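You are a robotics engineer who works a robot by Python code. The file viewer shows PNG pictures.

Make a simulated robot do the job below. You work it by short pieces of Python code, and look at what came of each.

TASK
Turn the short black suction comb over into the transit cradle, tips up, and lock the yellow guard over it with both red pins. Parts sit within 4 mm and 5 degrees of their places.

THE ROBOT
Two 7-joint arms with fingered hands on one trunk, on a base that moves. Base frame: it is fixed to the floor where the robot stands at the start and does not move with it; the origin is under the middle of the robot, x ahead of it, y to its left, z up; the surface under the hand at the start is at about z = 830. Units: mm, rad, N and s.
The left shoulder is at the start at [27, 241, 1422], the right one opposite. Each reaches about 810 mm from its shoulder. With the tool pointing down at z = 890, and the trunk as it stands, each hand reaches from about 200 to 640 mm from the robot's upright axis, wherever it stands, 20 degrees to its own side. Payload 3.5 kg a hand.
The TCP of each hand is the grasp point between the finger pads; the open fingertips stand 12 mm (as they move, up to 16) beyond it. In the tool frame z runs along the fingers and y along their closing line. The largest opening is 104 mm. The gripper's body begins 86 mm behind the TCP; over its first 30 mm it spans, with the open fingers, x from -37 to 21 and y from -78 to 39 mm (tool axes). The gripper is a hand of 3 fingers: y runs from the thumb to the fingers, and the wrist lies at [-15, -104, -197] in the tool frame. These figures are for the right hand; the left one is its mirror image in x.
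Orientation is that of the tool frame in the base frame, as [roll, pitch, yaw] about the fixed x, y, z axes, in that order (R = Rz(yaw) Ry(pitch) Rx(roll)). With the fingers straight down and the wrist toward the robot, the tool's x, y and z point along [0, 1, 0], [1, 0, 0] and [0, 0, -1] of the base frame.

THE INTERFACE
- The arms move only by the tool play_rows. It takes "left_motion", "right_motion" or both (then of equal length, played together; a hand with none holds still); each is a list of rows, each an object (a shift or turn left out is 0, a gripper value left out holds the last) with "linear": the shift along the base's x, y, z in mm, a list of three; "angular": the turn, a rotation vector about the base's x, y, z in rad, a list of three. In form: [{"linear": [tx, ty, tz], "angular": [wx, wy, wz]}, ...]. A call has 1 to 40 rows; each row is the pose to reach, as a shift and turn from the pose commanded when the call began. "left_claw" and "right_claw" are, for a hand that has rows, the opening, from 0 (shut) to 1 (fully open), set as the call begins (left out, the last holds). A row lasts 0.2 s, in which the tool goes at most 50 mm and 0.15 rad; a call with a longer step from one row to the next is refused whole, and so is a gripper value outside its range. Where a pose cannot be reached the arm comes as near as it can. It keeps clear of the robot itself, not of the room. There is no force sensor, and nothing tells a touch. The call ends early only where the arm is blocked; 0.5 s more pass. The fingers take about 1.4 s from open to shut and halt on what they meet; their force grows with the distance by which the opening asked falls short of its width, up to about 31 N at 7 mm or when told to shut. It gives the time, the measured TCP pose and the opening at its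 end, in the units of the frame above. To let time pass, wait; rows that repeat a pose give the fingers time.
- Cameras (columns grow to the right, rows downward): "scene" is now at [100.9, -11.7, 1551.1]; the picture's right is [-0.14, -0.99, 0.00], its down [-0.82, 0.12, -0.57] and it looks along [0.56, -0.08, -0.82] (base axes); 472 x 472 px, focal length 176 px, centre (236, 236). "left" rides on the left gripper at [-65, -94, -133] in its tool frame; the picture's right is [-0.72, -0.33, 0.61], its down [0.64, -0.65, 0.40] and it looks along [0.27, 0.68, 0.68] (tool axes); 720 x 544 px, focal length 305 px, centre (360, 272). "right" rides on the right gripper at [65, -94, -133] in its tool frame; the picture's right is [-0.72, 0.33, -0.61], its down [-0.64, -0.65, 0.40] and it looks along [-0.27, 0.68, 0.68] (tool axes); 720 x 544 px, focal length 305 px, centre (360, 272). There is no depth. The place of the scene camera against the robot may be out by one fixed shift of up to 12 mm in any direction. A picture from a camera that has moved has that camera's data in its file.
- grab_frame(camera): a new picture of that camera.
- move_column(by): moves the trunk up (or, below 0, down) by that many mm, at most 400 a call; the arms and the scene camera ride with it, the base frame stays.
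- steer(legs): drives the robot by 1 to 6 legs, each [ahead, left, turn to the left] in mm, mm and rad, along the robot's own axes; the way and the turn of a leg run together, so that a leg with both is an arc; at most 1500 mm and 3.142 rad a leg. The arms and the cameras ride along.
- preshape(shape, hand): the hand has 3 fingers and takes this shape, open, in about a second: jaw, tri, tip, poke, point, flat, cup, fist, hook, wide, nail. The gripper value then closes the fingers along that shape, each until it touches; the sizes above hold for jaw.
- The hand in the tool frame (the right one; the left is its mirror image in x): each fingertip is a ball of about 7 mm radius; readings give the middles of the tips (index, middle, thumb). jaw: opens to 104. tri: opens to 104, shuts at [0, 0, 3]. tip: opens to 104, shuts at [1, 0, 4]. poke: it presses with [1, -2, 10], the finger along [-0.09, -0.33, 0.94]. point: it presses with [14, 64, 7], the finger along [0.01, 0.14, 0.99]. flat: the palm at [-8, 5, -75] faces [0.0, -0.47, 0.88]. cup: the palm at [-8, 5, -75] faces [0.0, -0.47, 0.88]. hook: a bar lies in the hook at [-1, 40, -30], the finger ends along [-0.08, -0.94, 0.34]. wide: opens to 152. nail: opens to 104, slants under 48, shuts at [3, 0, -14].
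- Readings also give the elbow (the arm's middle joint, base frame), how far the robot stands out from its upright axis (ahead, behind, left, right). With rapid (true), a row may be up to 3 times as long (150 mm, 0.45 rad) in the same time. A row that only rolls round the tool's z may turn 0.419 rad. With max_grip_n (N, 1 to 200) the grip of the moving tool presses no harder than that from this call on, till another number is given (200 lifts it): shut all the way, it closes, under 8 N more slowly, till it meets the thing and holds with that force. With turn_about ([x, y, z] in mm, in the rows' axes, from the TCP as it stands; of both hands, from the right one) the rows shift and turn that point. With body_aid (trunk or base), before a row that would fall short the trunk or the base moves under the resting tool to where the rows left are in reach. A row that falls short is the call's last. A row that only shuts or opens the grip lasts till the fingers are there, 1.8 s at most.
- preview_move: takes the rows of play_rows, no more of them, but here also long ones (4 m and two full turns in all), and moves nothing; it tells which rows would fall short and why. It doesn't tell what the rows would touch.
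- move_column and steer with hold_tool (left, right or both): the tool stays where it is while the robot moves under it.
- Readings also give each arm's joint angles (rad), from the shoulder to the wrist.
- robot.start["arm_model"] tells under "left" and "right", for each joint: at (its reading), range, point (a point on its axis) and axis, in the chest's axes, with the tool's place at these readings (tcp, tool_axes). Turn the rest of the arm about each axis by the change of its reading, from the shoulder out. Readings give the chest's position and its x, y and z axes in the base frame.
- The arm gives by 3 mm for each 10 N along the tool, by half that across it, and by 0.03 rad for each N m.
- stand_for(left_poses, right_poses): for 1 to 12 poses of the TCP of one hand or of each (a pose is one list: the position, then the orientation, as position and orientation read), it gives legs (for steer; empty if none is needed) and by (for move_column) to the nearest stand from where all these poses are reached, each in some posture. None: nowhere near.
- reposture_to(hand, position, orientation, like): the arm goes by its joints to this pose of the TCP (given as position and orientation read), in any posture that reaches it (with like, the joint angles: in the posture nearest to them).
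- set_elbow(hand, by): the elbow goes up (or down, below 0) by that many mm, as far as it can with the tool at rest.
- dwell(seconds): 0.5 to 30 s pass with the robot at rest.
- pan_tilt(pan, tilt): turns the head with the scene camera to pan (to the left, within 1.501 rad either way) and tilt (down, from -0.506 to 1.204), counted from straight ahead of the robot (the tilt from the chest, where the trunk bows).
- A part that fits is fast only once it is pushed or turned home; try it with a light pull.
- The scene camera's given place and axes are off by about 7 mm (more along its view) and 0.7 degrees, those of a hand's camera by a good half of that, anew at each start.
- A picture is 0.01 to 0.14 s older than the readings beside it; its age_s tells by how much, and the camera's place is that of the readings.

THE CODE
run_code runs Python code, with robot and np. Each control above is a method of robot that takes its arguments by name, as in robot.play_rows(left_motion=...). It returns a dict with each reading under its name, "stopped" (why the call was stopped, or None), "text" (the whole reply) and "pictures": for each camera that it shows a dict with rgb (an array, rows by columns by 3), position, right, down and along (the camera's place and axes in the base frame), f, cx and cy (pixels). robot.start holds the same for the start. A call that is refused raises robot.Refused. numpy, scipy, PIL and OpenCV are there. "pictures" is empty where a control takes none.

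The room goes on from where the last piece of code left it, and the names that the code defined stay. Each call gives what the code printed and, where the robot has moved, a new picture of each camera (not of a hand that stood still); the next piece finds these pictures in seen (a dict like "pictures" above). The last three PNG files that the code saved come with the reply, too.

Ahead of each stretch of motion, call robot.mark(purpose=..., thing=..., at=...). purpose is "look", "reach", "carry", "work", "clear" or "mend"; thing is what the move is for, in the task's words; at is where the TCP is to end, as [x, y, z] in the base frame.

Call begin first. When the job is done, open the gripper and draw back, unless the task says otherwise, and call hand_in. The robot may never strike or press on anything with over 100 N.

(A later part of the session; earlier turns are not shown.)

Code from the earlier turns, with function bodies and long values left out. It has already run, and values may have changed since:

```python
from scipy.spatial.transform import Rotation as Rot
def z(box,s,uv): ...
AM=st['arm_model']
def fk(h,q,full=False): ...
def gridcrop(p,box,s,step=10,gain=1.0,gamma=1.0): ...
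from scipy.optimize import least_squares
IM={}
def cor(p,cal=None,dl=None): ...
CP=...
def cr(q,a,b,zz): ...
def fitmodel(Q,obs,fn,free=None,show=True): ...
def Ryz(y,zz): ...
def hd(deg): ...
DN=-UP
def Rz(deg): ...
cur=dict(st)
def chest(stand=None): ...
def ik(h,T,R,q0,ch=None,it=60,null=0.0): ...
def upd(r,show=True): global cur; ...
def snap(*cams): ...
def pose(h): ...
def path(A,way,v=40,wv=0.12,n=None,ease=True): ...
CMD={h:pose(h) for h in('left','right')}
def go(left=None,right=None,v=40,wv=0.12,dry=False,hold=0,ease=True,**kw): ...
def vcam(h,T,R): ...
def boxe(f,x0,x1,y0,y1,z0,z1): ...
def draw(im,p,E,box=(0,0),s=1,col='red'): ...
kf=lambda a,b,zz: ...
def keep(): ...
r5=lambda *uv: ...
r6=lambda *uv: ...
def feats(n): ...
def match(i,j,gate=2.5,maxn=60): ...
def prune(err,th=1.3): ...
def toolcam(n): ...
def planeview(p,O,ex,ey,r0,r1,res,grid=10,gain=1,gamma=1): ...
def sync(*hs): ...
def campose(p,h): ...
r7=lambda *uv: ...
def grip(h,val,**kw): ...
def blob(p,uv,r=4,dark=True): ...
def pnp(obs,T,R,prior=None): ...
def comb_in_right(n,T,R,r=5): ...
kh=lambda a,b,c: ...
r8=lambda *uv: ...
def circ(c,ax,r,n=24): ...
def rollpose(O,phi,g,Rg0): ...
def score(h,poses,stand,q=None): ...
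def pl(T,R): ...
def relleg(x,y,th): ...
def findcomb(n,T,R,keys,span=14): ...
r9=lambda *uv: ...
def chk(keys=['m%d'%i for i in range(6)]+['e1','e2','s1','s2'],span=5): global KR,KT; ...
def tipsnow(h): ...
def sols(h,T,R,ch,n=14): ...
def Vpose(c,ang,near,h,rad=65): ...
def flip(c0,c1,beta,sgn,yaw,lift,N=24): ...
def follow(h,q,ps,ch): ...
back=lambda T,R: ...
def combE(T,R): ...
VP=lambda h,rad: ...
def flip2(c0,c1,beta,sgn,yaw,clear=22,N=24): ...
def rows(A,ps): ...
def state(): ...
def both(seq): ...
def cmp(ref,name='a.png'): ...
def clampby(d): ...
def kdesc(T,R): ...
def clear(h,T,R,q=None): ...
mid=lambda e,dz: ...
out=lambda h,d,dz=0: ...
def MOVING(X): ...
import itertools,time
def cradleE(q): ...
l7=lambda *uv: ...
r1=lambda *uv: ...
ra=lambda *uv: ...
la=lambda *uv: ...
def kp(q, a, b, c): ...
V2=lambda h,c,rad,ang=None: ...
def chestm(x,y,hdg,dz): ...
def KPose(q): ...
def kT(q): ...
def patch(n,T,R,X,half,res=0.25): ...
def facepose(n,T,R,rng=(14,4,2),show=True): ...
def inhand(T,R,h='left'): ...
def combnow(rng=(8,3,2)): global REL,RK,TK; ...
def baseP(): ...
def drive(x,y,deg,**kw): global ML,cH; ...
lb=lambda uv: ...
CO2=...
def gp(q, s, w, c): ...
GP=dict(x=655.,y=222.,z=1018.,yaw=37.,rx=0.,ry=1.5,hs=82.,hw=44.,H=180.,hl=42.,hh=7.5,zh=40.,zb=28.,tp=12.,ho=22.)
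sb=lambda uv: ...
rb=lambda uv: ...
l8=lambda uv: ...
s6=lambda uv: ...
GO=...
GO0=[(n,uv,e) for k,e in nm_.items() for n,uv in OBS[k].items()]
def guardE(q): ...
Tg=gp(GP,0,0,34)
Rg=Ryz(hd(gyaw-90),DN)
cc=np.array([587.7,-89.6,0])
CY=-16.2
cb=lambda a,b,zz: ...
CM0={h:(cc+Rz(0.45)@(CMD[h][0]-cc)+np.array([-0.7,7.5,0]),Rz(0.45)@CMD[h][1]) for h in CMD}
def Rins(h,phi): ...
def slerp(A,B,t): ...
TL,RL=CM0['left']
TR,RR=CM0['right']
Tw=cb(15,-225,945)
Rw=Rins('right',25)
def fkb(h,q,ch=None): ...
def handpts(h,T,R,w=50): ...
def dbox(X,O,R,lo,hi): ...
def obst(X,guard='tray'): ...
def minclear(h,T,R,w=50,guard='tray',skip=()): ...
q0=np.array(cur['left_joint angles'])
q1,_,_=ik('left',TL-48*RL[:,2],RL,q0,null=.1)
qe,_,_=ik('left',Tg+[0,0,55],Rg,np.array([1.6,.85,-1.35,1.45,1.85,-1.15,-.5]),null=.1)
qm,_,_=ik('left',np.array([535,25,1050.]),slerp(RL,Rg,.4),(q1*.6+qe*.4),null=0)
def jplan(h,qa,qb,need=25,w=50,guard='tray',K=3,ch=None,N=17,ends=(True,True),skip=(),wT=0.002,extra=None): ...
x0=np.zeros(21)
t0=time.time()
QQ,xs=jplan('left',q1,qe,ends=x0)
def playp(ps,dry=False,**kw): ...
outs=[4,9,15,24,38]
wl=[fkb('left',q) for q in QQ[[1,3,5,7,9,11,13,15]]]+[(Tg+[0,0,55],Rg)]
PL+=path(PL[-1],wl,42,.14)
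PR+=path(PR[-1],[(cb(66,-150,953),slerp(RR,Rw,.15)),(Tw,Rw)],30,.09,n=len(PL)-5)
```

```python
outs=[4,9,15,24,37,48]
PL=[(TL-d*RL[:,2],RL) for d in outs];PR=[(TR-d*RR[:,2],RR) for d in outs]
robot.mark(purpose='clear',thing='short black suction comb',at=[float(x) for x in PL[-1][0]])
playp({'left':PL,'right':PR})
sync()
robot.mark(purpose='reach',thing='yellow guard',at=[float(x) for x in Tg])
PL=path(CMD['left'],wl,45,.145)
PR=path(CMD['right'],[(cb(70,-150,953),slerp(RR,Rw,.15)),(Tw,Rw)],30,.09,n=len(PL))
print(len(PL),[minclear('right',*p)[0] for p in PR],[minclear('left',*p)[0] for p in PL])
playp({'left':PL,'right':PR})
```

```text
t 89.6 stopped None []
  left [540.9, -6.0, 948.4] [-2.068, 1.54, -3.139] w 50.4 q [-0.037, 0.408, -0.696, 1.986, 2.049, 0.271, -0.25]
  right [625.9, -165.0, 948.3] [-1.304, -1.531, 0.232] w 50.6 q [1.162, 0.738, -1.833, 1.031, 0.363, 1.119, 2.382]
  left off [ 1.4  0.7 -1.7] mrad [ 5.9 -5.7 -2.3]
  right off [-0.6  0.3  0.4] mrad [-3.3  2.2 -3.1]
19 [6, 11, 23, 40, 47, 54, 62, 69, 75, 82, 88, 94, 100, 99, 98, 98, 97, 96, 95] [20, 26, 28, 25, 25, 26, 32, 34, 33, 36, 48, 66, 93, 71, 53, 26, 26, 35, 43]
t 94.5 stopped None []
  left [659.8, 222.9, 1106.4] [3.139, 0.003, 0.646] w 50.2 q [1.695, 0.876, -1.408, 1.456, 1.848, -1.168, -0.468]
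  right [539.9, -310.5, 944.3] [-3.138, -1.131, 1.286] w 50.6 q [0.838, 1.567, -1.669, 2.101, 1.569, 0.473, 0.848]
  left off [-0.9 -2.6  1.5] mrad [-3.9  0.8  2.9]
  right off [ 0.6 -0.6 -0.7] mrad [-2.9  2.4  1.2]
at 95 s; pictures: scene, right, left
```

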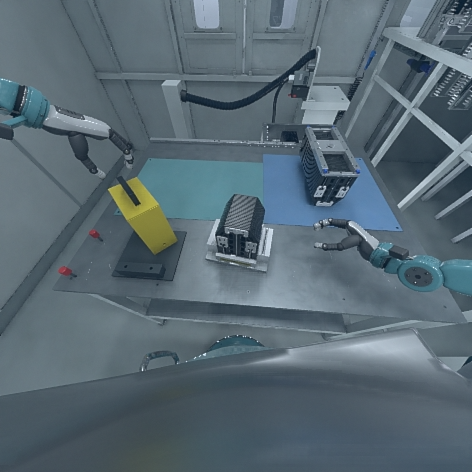

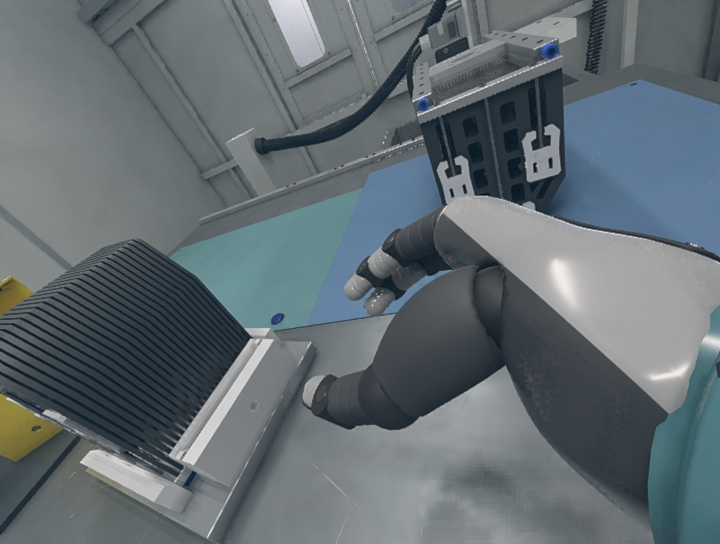

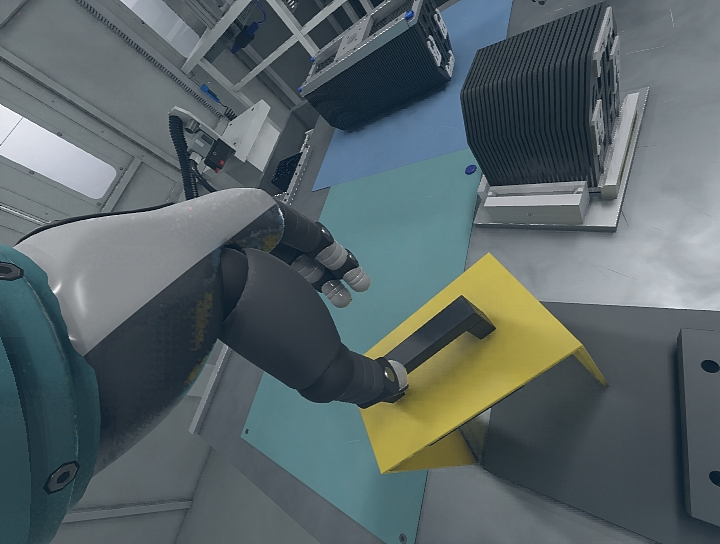

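```python
nL=snap('left')[0];nR=snap('right')[0];nS=snap('scene')[0]
box=(350,240,620,490);s=4.5
im=gridcrop(IM[nL],box,s,20,1.5,.8);draw(im,cor(nL),guardE(GP),np.array(box[:2]),s).save('a.png')
box=(460,70,670,250);s=6
im=gridcrop(IM[nL],box,s,20,1.3,.9);im.save('b.png')
box=(60,310,330,544);s=5
im=gridcrop(IM[nR],box,s,20,1.3,.9);im.save('c.png')
```

```text
['L42']
['R43']
['S30']
at 95 s; pictures: a.png, b.png, c.png
```

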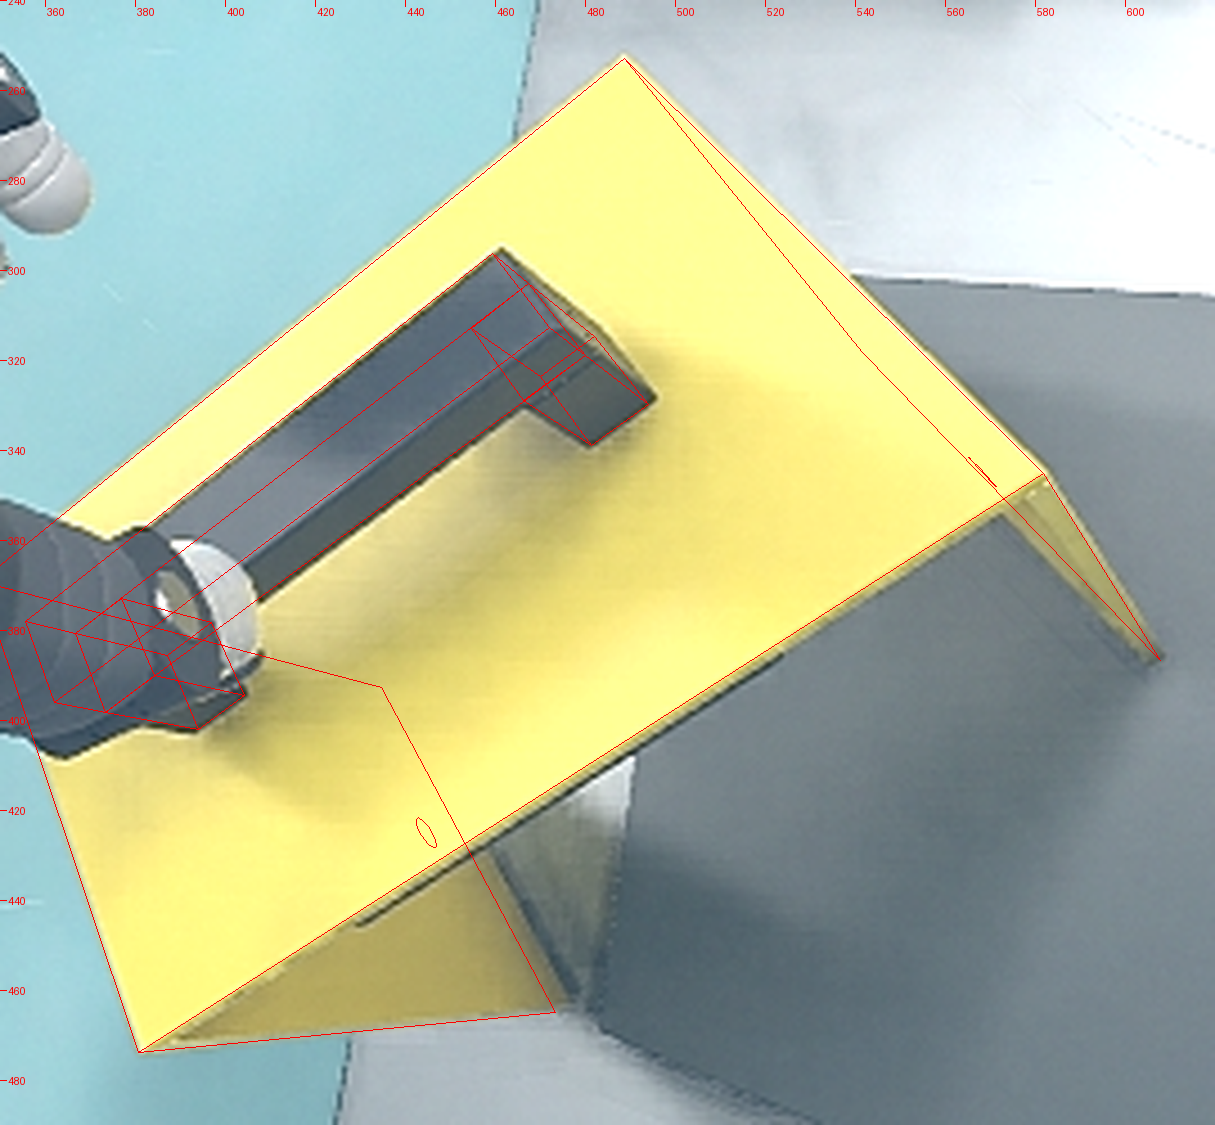

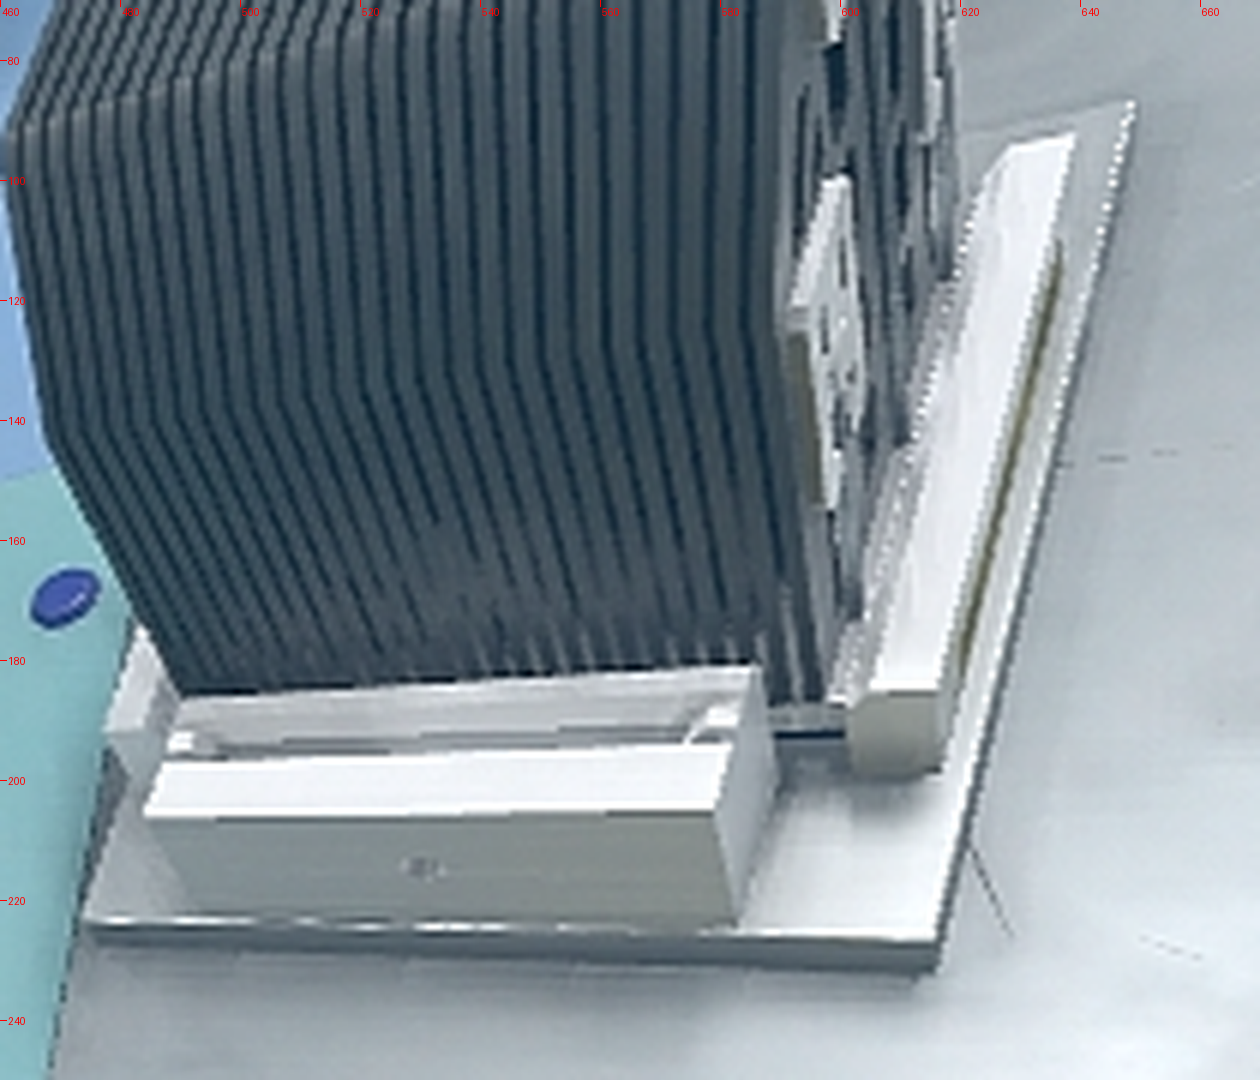

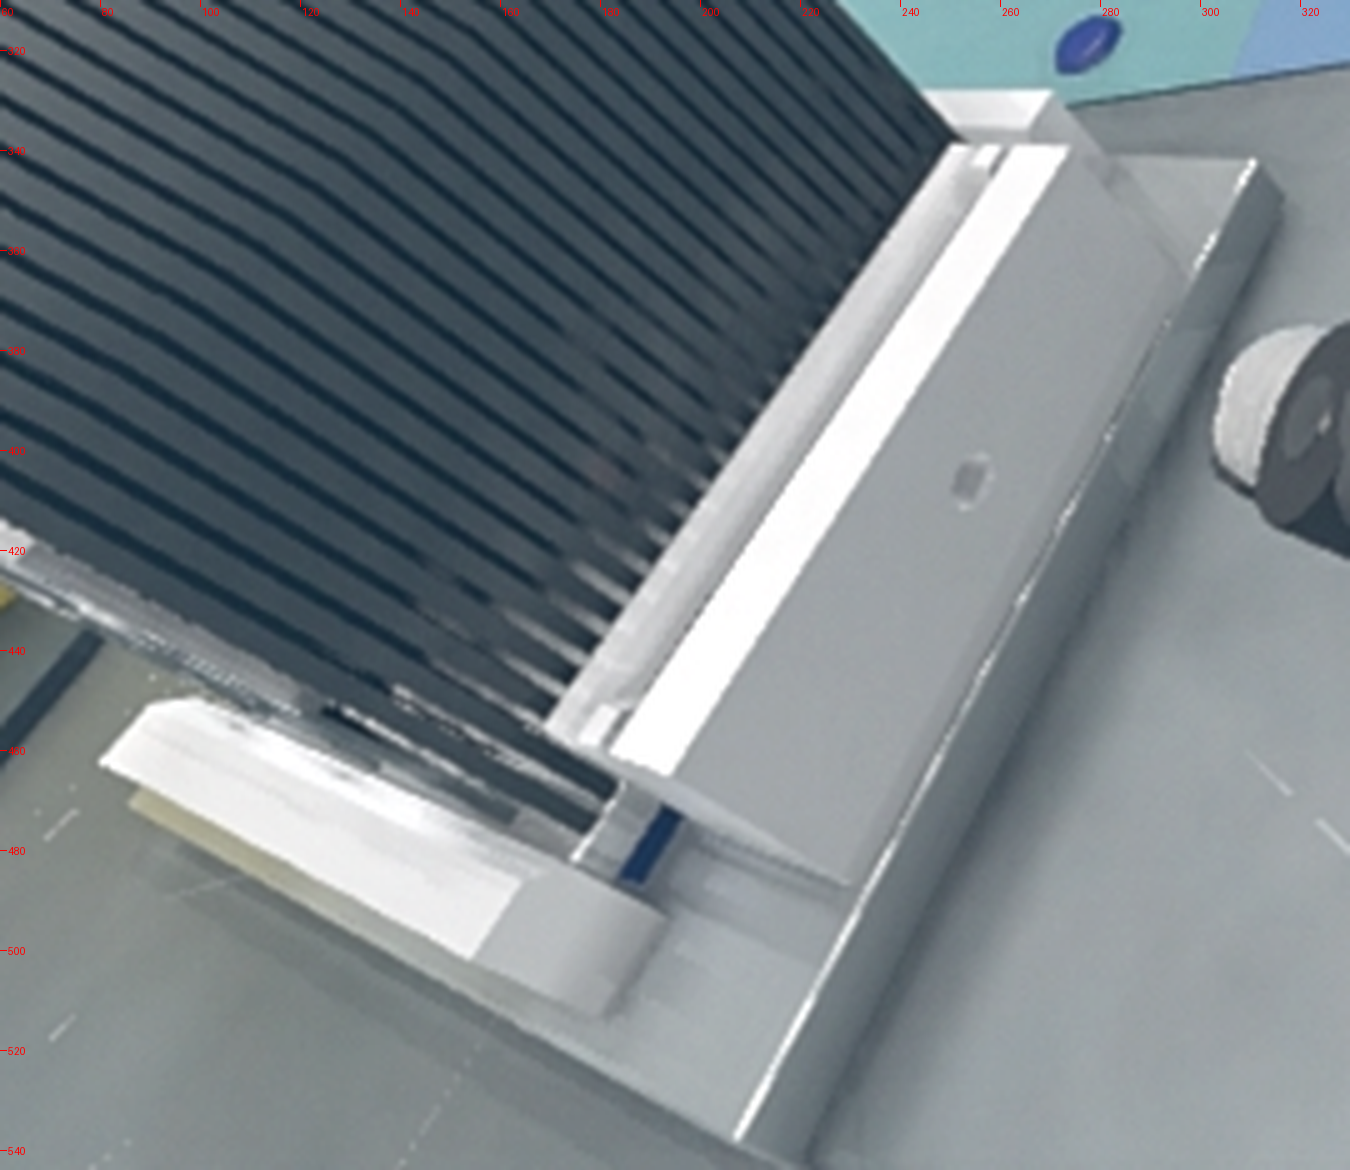

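```python
lb=lambda uv:z((460,70),6,uv);rb=lambda uv:z((60,310),5,uv)
CO3=[('L42',lb(u),e) for u,e in[((143,816),'sa,bo,zs'),((715,812),'-sa,bo,zs'),((163,761),'sa,bo2,zs'),((733,742),'-sa,bo2,zs'),((738,925),'-sa,bo,z0'),((82,920),'pa,pb,z0'),((938,938),'-pa,pb,z0'),((1135,100),'-pa,-pb,z0'),((936,975),'-pa,pb,zt'),((938,690),'-ao,fb,zf'),((1076,133),'-ao,-fb,zf'),((755,664),'-sa,bi+ch,zs'),((422,866),'ha,bo,zh')]]+\
[('R43',rb(u),e) for u,e in[((1069,146),'sa,-bo,zs'),((671,775),'-sa,-bo,zs'),((1012,146),'sa,-bo2,zs'),((609,751),'-sa,-bo2,zs'),((951,143),'sa,-bi-ch,zs'),((545,727),'-sa,-bi-ch,zs'),((848,885),'-sa,-bo,z0'),((1188,272),'sa,-bo,z0'),((1255,159),'pa,-pb,z0'),((737,1140),'-pa,-pb,z0'),((1284,197),'pa,-pb,zt'),((471,958),'-ao,-fb,zf'),((100,764),'-ao,fb,zf'),((1050,91),'ao,-fb,zf'),((971,482),'ha,-bo,zh')]]
C5=dict(CP,zt=830.,dz=0.)
fitmodel(C5,CO3+CO2,cr,['cx','cy','yaw','z0','zs','zf','zp','zt','zh','ha','bo','bo2','sa','ao','pa','pb','ch','fb'])
for cam in('L42','R43'):
    C3=dict(C5);fitmodel(C3,[(n,u,e+'+dz') for n,u,e in CO3 if n==cam],cr,['cx','cy','yaw','dz','zh','ha'],show=False);print(cam,[round(C3[k],1) for k in('cx','cy','yaw','dz','zh','ha')])
gb=lambda uv:z((350,240),4.5,uv)
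GO3=[('L42',gb(u),e) for u,e in[((625,53),'-hs,-hw,0'),((1047,470),'-hs,hw,0'),((139,1052),'hs,hw,0'),((1165,658),'-hs,hw,-H'),((575,1003),'hs-4,hw,-H'),((500,247),'-hl,-hh,zh'),((556,326),'-hl,hh,zh'),((658,398),'-hl,hh,0'),((592,447),'tp-hl,hh,0'),((525,405),'tp-hl,hh,zb'),((197,733),'hl,hh,0'),((248,694),'hl-tp,hh,0')]]
fitmodel(GP,GO+GO0+GO3*2,gp)
G2=dict(GP);fitmodel(G2,GO3,gp,['x','y','z','yaw','rx','ry'])
print(gp(GP,0,0,34),gp(G2,0,0,34))
```

```text
{'cx': 588.5, 'cy': -89.4, 'yaw': -15.9, 'z0': 846.1, 'pa': 84.3, 'pb': 103.0, 'sa': 53.9, 'bi': 66.0, 'bo': 102.1, 'zs': 889.4, 'ch': 4.4, 'bs': 80.2, 'stop': 51.0, 'fb': 65.9, 'ai': 65.6, 'ao': 80.1, 'zf': 873.6, 'pl': 37.9, 'p0': 51.8, 'p1': 65.1, 'zp': 853.6, 'bi2': 74.4, 'bo2': 87.7, 'zh': 869.4, 'ha': -0.3, 'zt': 832.9, 'dz': 0.0}
rms 1.13 [('R43', '-sa,-bo,z0', np.float64(3.6)), ('R39', 'p0,-pl,z0+dz', np.float64(2.5)), ('R43', 'sa,-bo,z0', np.float64(2.4)), ('L38', '-sa,bi+ch,zs+dz', np.float64(2.3)), ('L42', '-pa,-pb,z0', np.float64(1.7)), ('R39', 'sa,-bo,zs+dz', np.float64(1.4))]
L42 [np.float64(588.5), np.float64(-90.4), np.float64(-16.0), np.float64(-1.9), np.float64(869.8), np.float64(0.2)]
R43 [np.float64(588.9), np.float64(-89.2), np.float64(-15.9), np.float64(0.5), np.float64(868.6), np.float64(-0.6)]
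{'x': 659.3, 'y': 224.7, 'z': 1016.3, 'yaw': 36.9, 'rx': 0.2, 'ry': 2.0, 'hs': 82.1, 'hw': 44.6, 'H': 180.5, 'hl': 49.0, 'hh': 7.3, 'zh': 40.4, 'zb': 26.5, 'tp': 12.4, 'ho': 22.1}
rms 0.82 [('L39', '-hs,-hw,0', np.float64(3.3)), ('L40', '-hs,-hw,-H', np.float64(3.2)), ('S0', '-hs,-hw,0', np.float64(1.6)), ('L0', '-hl,hh,zh', np.float64(1.6)), ('S0', '-hs,hw,0', np.float64(1.2)), ('L38', '-hs,-hw,0', np.float64(1.2))]
{'x': 659.2, 'y': 224.8, 'z': 1016.4, 'yaw': 36.9, 'rx': 0.1, 'ry': 2.0, 'hs': 82.1, 'hw': 44.6, 'H': 180.5, 'hl': 49.0, 'hh': 7.3, 'zh': 40.4, 'zb': 26.5, 'tp': 12.4, 'ho': 22.1}
rms 0.44 [('L42', '-hl,hh,zh', np.float64(0.7)), ('L42', 'hs-4,hw,-H', np.float64(0.6)), ('L42', '-hl,hh,0', np.float64(0.6)), ('L42', '-hl,-hh,zh', np.float64(0.5)), ('L42', '-hs,-hw,0', np.float64(0.5)), ('L42', 'hs,hw,0', np.float64(0.4))]
[ 660.3  225.4 1050.3] [ 660.2  225.4 1050.4]
at 95 s; pictures: none, as the robot has not moved
```

```python
cc=np.array([588.6,-89.6,0]);CY=-15.95;aC=hd(CY);bC=hd(CY+90)
CP2=dict(C5,cx=588.6,cy=-89.6,yaw=CY)
gT,gR=gp(GP,0,0,0),np.stack([gp(GP,1,0,0)-gp(GP,0,0,0),gp(GP,0,1,0)-gp(GP,0,0,0),gp(GP,0,0,1)-gp(GP,0,0,0)],1)
Rg=Ryz(-gR[:,1],-gR[:,2]);Tg=gp(GP,0,0,36)-Rg[:,0]*1.2
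sync('left')
robot.mark(purpose='reach',thing='yellow guard',at=[float(x) for x in Tg])
go(left=[(Tg,Rg)],v=20,left_claw=0.26)
```

```text
t 96.0 stopped None []
  left [658.8, 226.4, 1051.9] [-3.138, 0.034, 0.645] w 40.3 q [1.606, 0.88, -1.45, 1.436, 1.861, -1.079, -0.529]
  right [540.0, -310.5, 944.4] [-3.138, -1.131, 1.286] w 50.6 q [0.838, 1.567, -1.667, 2.103, 1.571, 0.473, 0.848]
  left off [-0.6  1.7 -0.4] mrad [0.8 0.2 0.8]
at 96 s; pictures: scene, left
```

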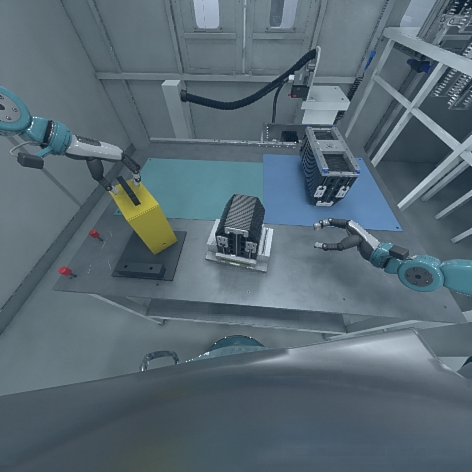

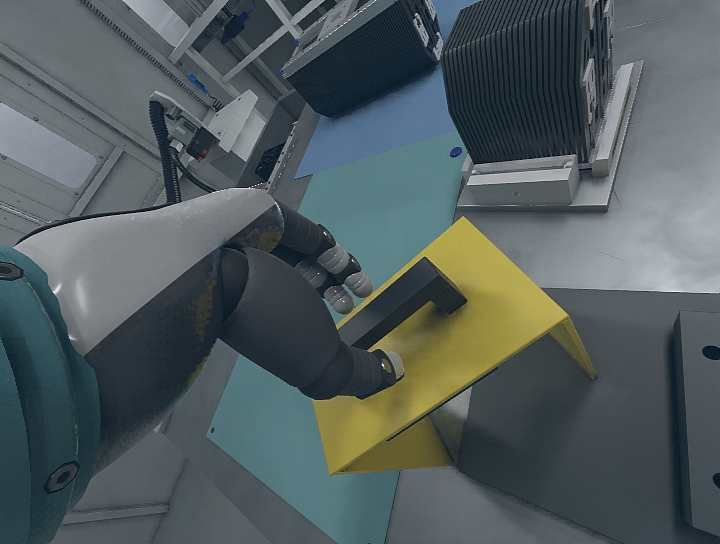

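```python
grip('left',0.0)
robot.mark(purpose='carry',thing='yellow guard',at=[float(x) for x in cb(0,0,1062)])
Rg0=Ryz(hd(GP['yaw']-90),DN)
go(left=[(Tg+[0,0,45],Rg0)],v=18)
print(cur['left_fingertips'])
nL=snap('left')[0]
box=(290,190,620,490);s=4
gridcrop(IM[nL],box,s,20,1.3,.9).save('a.png')
```

```text
t 97.7 stopped None []
  left [659.1, 225.2, 1052.4] [3.142, 0.034, 0.642] w 13.9 q [1.606, 0.88, -1.45, 1.436, 1.861, -1.08, -0.529]
  right [540.0, -310.4, 944.3] [-3.138, -1.131, 1.286] w 50.6 q [0.838, 1.567, -1.667, 2.103, 1.571, 0.473, 0.848]
[[-5.9, 10.1, 4.4], [12.0, 12.2, 3.8], [-0.4, -19.5, 3.6]]
t 99.4 stopped None []
  left [659.1, 226.2, 1096.5] [-3.14, -0.003, 0.644] w 9.6 q [1.682, 0.887, -1.415, 1.464, 1.841, -1.152, -0.476]
  right [540.1, -310.4, 944.3] [-3.138, -1.131, 1.286] w 50.6 q [0.838, 1.567, -1.667, 2.103, 1.571, 0.473, 0.848]
  left off [-0.3  1.5 -0.8] mrad [ 3.1 -1.4 -0.2]
[[-6.1, 10.4, 3.3], [10.4, 10.2, 3.8], [-1.4, -15.1, 2.4]]
['L43']
at 99 s; pictures: scene, left, a.png
```

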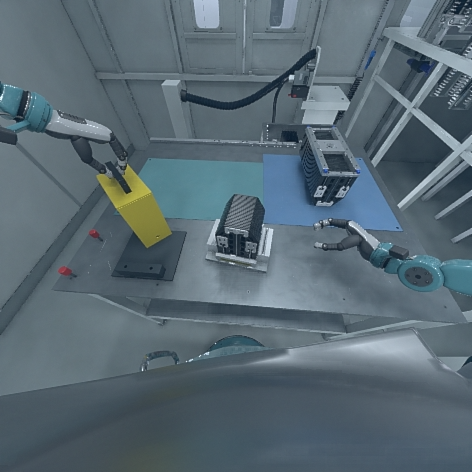

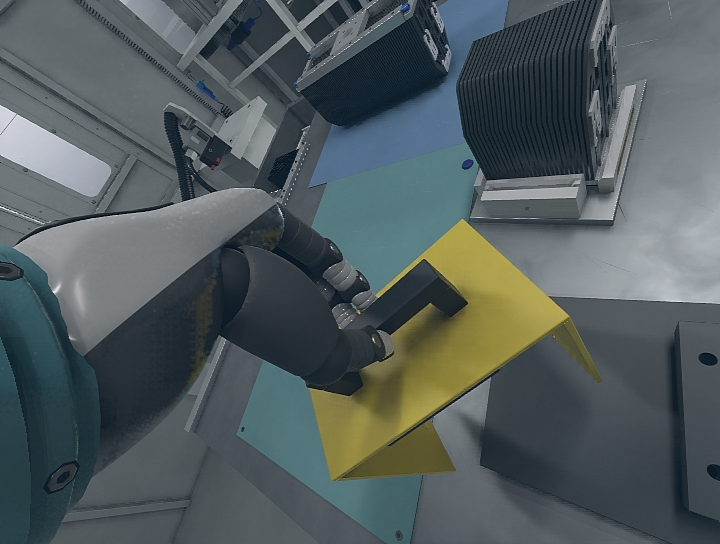

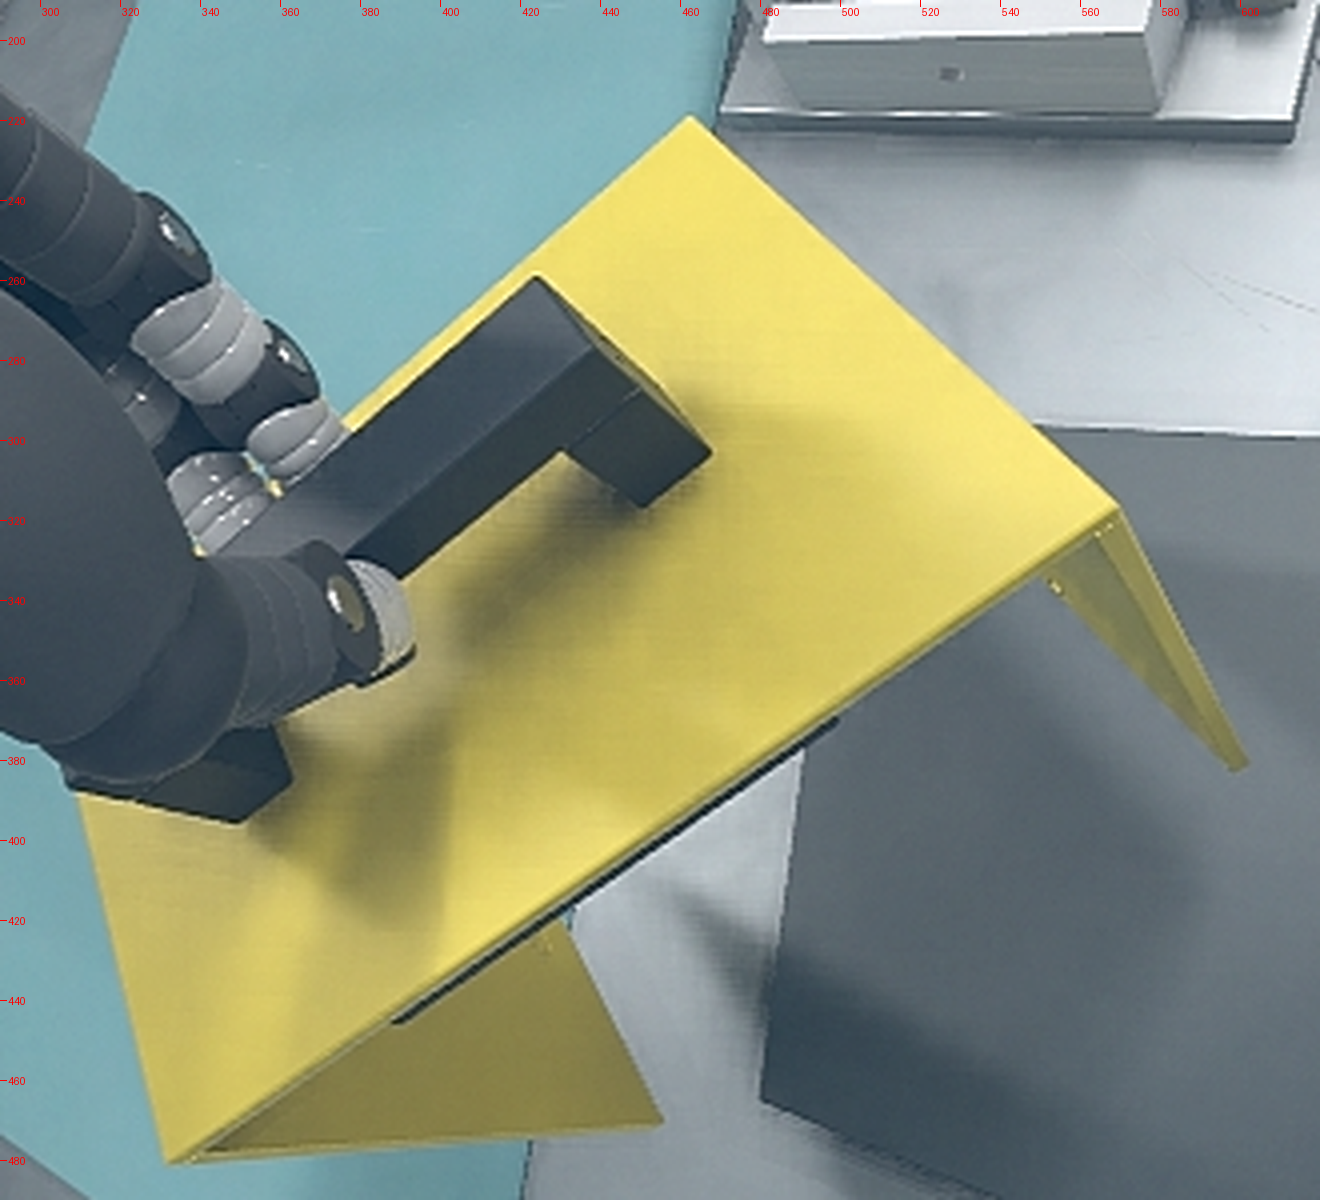

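```python
gb=lambda uv:z((290,190),4,uv)
GF=[((690,115),'-hs,-hw,0'),((1119,505),'-hs,hw,0'),((163,1163),'hs,hw,0'),((1250,764),'-hs,hw,-H'),((664,1122),'hs-4,hw,-H'),((536,275),'-hl,-hh,zh'),((594,345),'-hl,hh,zh'),((713,453),'-hl,hh,0'),((641,508),'tp-hl,hh,0'),((563,451),'tp-hl,hh,zb'),((237,825),'hl,hh,0'),((293,778),'hl-tp,hh,0')]
GH=dict(GP);GH['z']+=45
fitmodel(GH,[('L43',gb(u),e) for u,e in GF],gp,['x','y','z','yaw','rx','ry'])
def gTR(q): return gp(q,0,0,0),np.stack([gp(q,1,0,0)-gp(q,0,0,0),gp(q,0,1,0)-gp(q,0,0,0),gp(q,0,0,1)-gp(q,0,0,0)],1)
GREL=inhand(*gTR(GH));print(GREL[0],Rot.from_matrix(GREL[1]@np.array([[1,0,0],[0,-1,0],[0,0,-1]]).T).as_rotvec(degrees=True))
print('bar mid in tool',inhand(gp(GH,0,0,33.5),np.eye(3))[0])
```

```text
{'x': 659.3, 'y': 228.3, 'z': 1062.3, 'yaw': 37.7, 'rx': 0.8, 'ry': 0.1, 'hs': 82.1, 'hw': 44.6, 'H': 180.5, 'hl': 49.0, 'hh': 7.3, 'zh': 40.4, 'zb': 26.5, 'tp': 12.4, 'ho': 22.1}
rms 0.84 [('L43', '-hl,hh,zh', np.float64(1.4)), ('L43', 'hl,hh,0', np.float64(1.3)), ('L43', 'tp-hl,hh,zb', np.float64(1.2)), ('L43', 'tp-hl,hh,0', np.float64(1.0)), ('L43', '-hl,-hh,zh', np.float64(0.9)), ('L43', '-hl,hh,0', np.float64(0.8))]
[ 1.3 -1.5 34.3] [ 0.7 -0.3 -0.8]
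bar mid in tool [ 1.5 -1.1  0.8]
at 99 s; pictures: none, as the robot has not moved
```

```python
def toolfor(Tgd,Rgd,rel): R=Rgd@rel[1].T;return Tgd-R@rel[0],R
gpose=lambda a,b,zbot,yaw=None: toolfor(cb(a,b,zbot+180.5),Rz(CY+90 if yaw is None else yaw),GREL)
way=[gpose(-16,300,960,44),gpose(-12,190,1028,58),gpose(-4,60,1031,71),gpose(0,7,1000),gpose(0,0,955),gpose(0,0,902)]
PL=path(CMD['left'],way,38,.1)
def gclear(T,R):
    Tq,Rq=T+R@GREL[0],R@GREL[1];best=999
    for s in(-82,-78,78,82):
        for w in(-45,0,45):
            for c in(-180.5,-150,-100):
                p=Rz(-CY)@(Tq+Rq@np.array([s,w,c])-cc);hb=np.interp(p[2],[968,1015],[63.5,35])
                best=min(best,np.linalg.norm(np.maximum(0,[abs(p[0])-65,abs(p[1])-hb,p[2]-1015])))
    return round(best)
print(len(PL),[gclear(*p) for p in PL])
q=np.array(cur['left_joint angles']);q,mm,we,E=follow('left',q,PL,chest());print(q.round(2),mm,we)
r=playp({'left':PL},dry=True)
if 'every row is in reach' in r['text']:
    playp({'left':PL})
```

```text
15 [165, 154, 137, 126, 106, 73, 39, 15, 16, 15, 24, 19, 14, 14, 14]
[ 2.   0.1 -1.6  1.8  1.2 -1.3  1.3] 0.543825587456259 0.0012032940900398867
15 rows: every row is in reach
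left fingertips at the last pose, as now bent (base frame): [[597.0, -99.0, 1113.0], [602.0, -83.0, 1112.0], [575.0, -87.0, 1114.0]]
t 103.5 stopped None []
  left [586.8, -89.0, 1117.5] [3.13, -0.008, 1.276] w 9.4 q [2.04, 0.141, -1.714, 1.777, 1.265, -1.227, 1.36]
  right [540.1, -310.3, 944.3] [-3.138, -1.131, 1.286] w 50.6 q [0.84, 1.573, -1.665, 2.108, 1.573, 0.469, 0.846]
  left off [-2.4  2.4  0.7] mrad [ 2.8  0.4 -2. ]
at 103 s; pictures: scene, left
```

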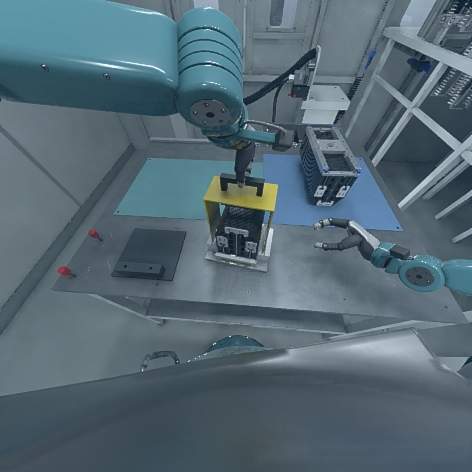

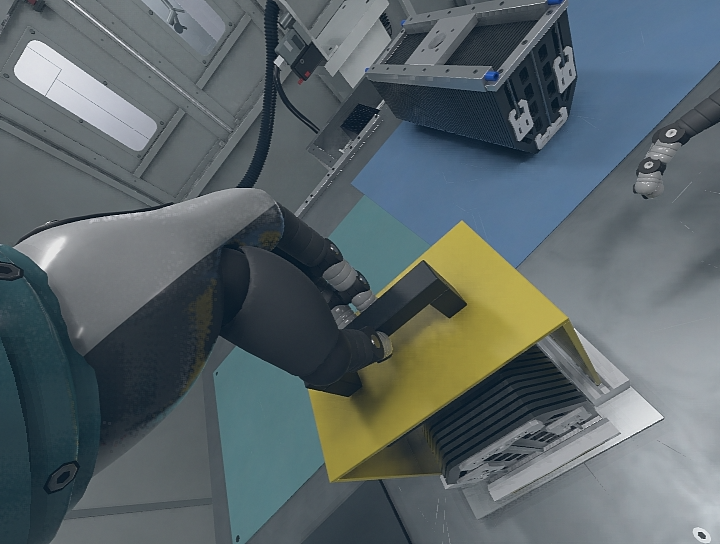

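```python
nL=snap('left')[0];nR=snap('right')[0];nS=snap('scene')[0]
gridcrop(IM[nL],(420,300,680,530),5,20,1.3,.9).save('a.png')
gridcrop(IM[nR],(0,240,330,544),4,20,1.3,.9).save('b.png')
gridcrop(IM[nS],(190,165,295,280),10,10,1.2,.9).save('c.png')
```

```text
['L44']
['R44']
['S31']
at 103 s; pictures: a.png, b.png, c.png
```

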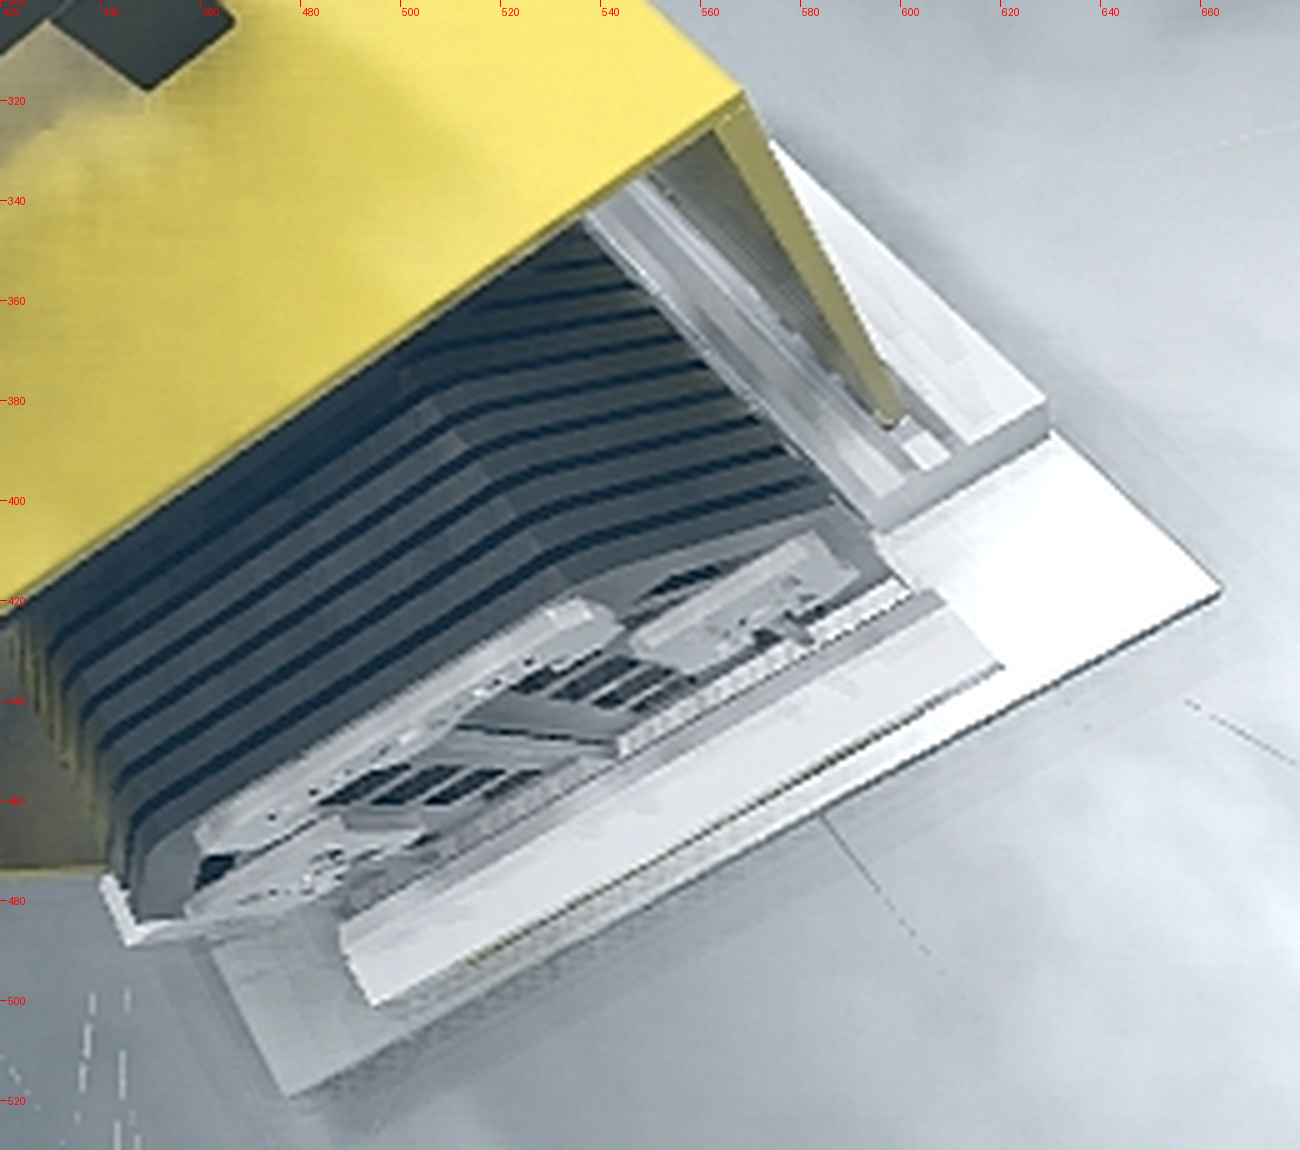

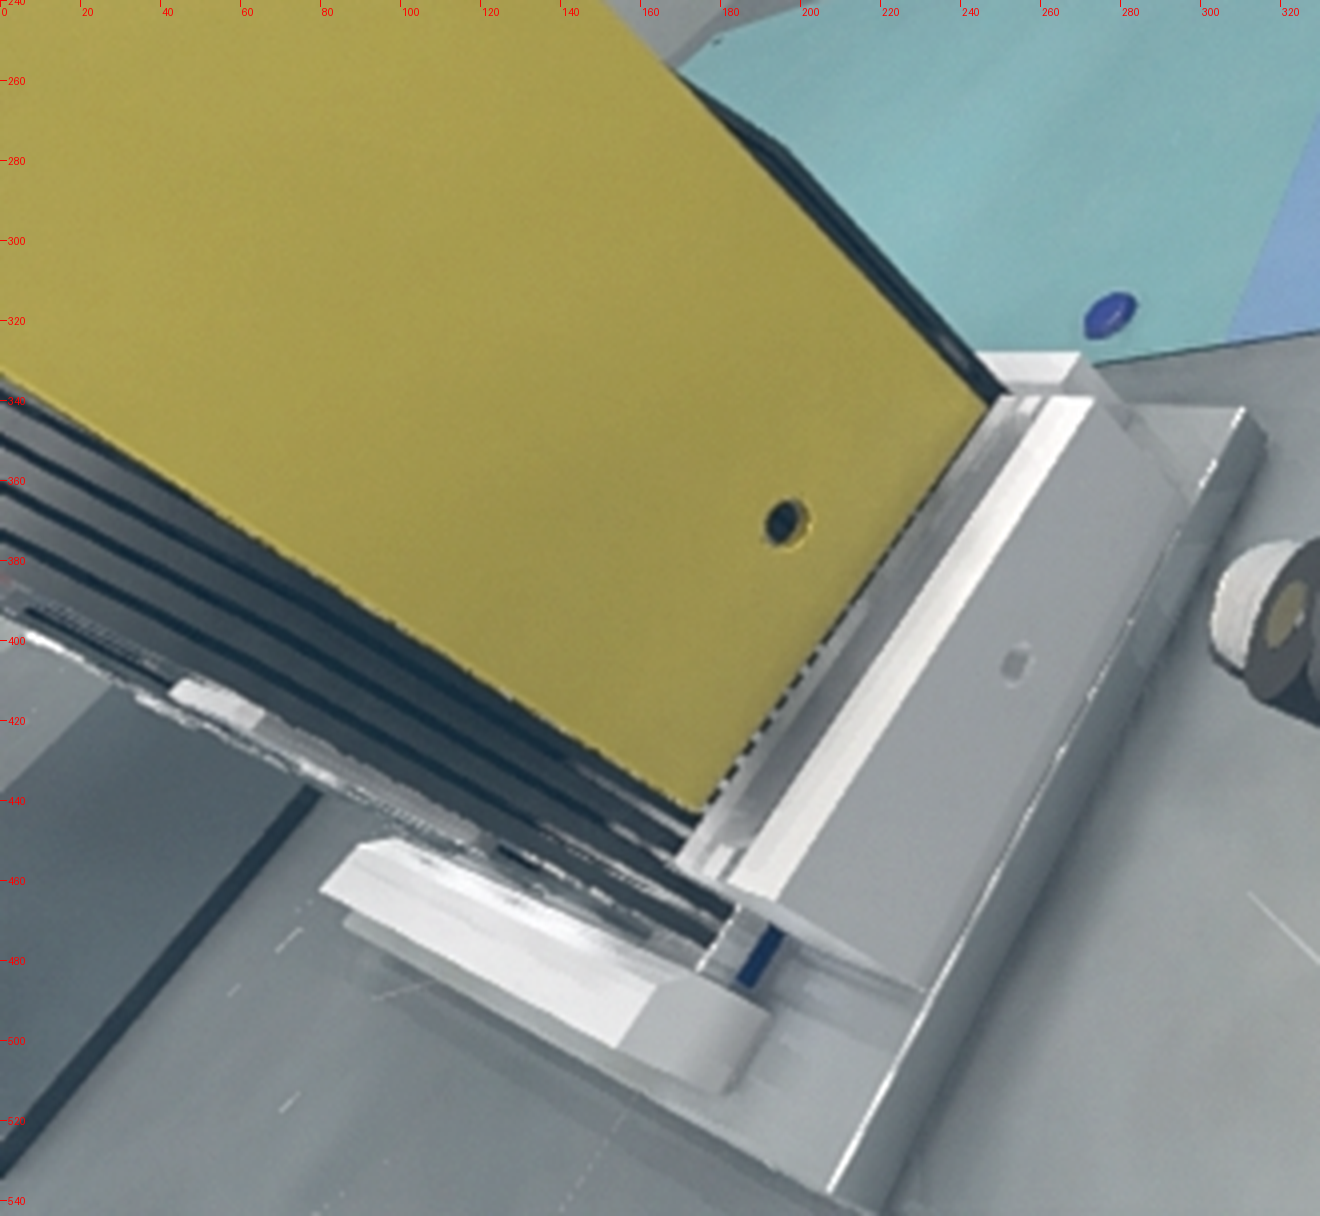

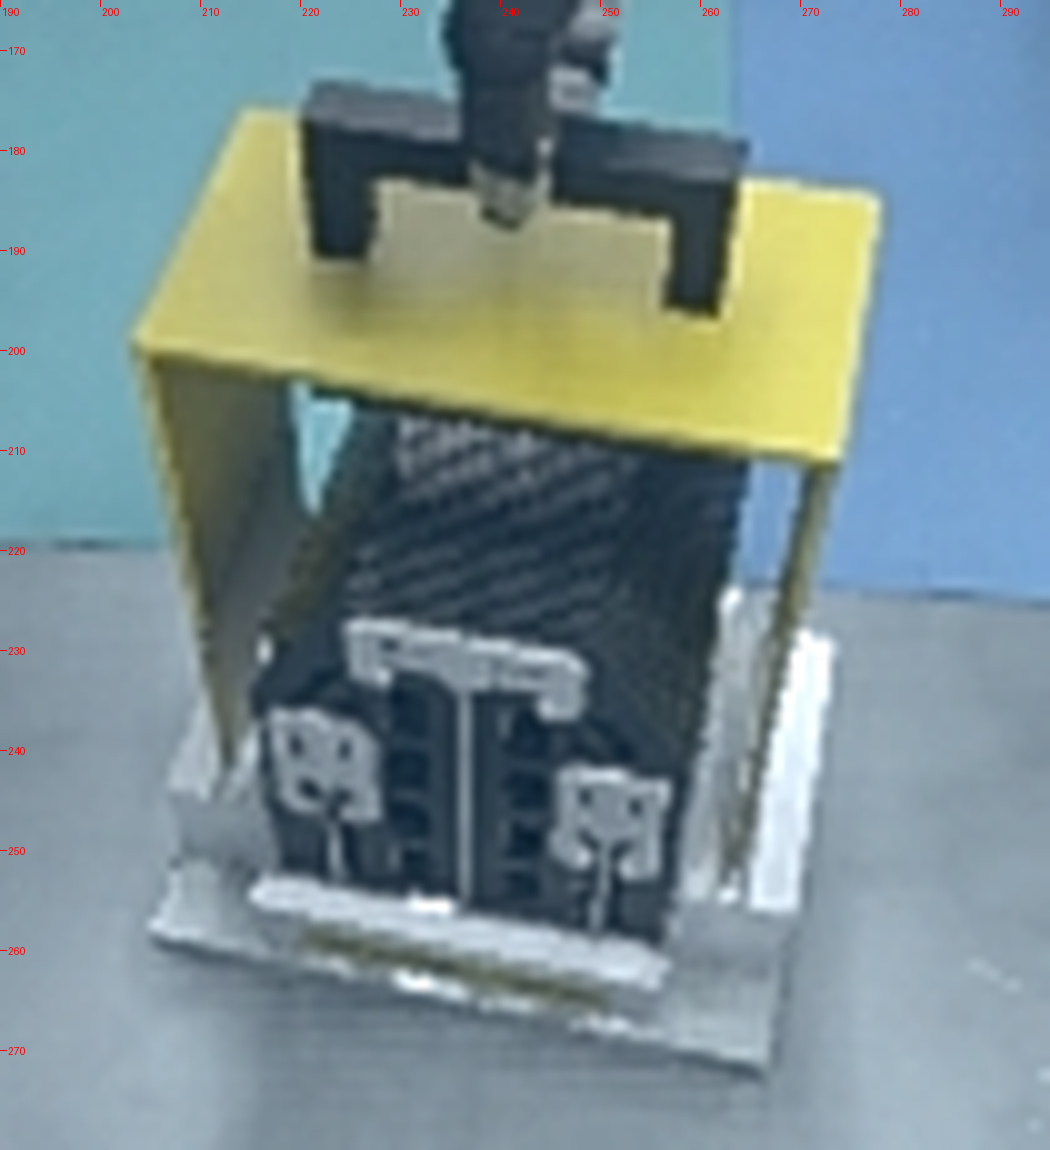

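```python
gridcrop(IM['L44'],(290,190,620,490),4,20,1.3,.9).save('a.png')
gridcrop(IM['L44'],(570,360,640,420),14,10,1.2,1.1).save('b.png')
```

```text
at 103 s; pictures: a.png, b.png
```

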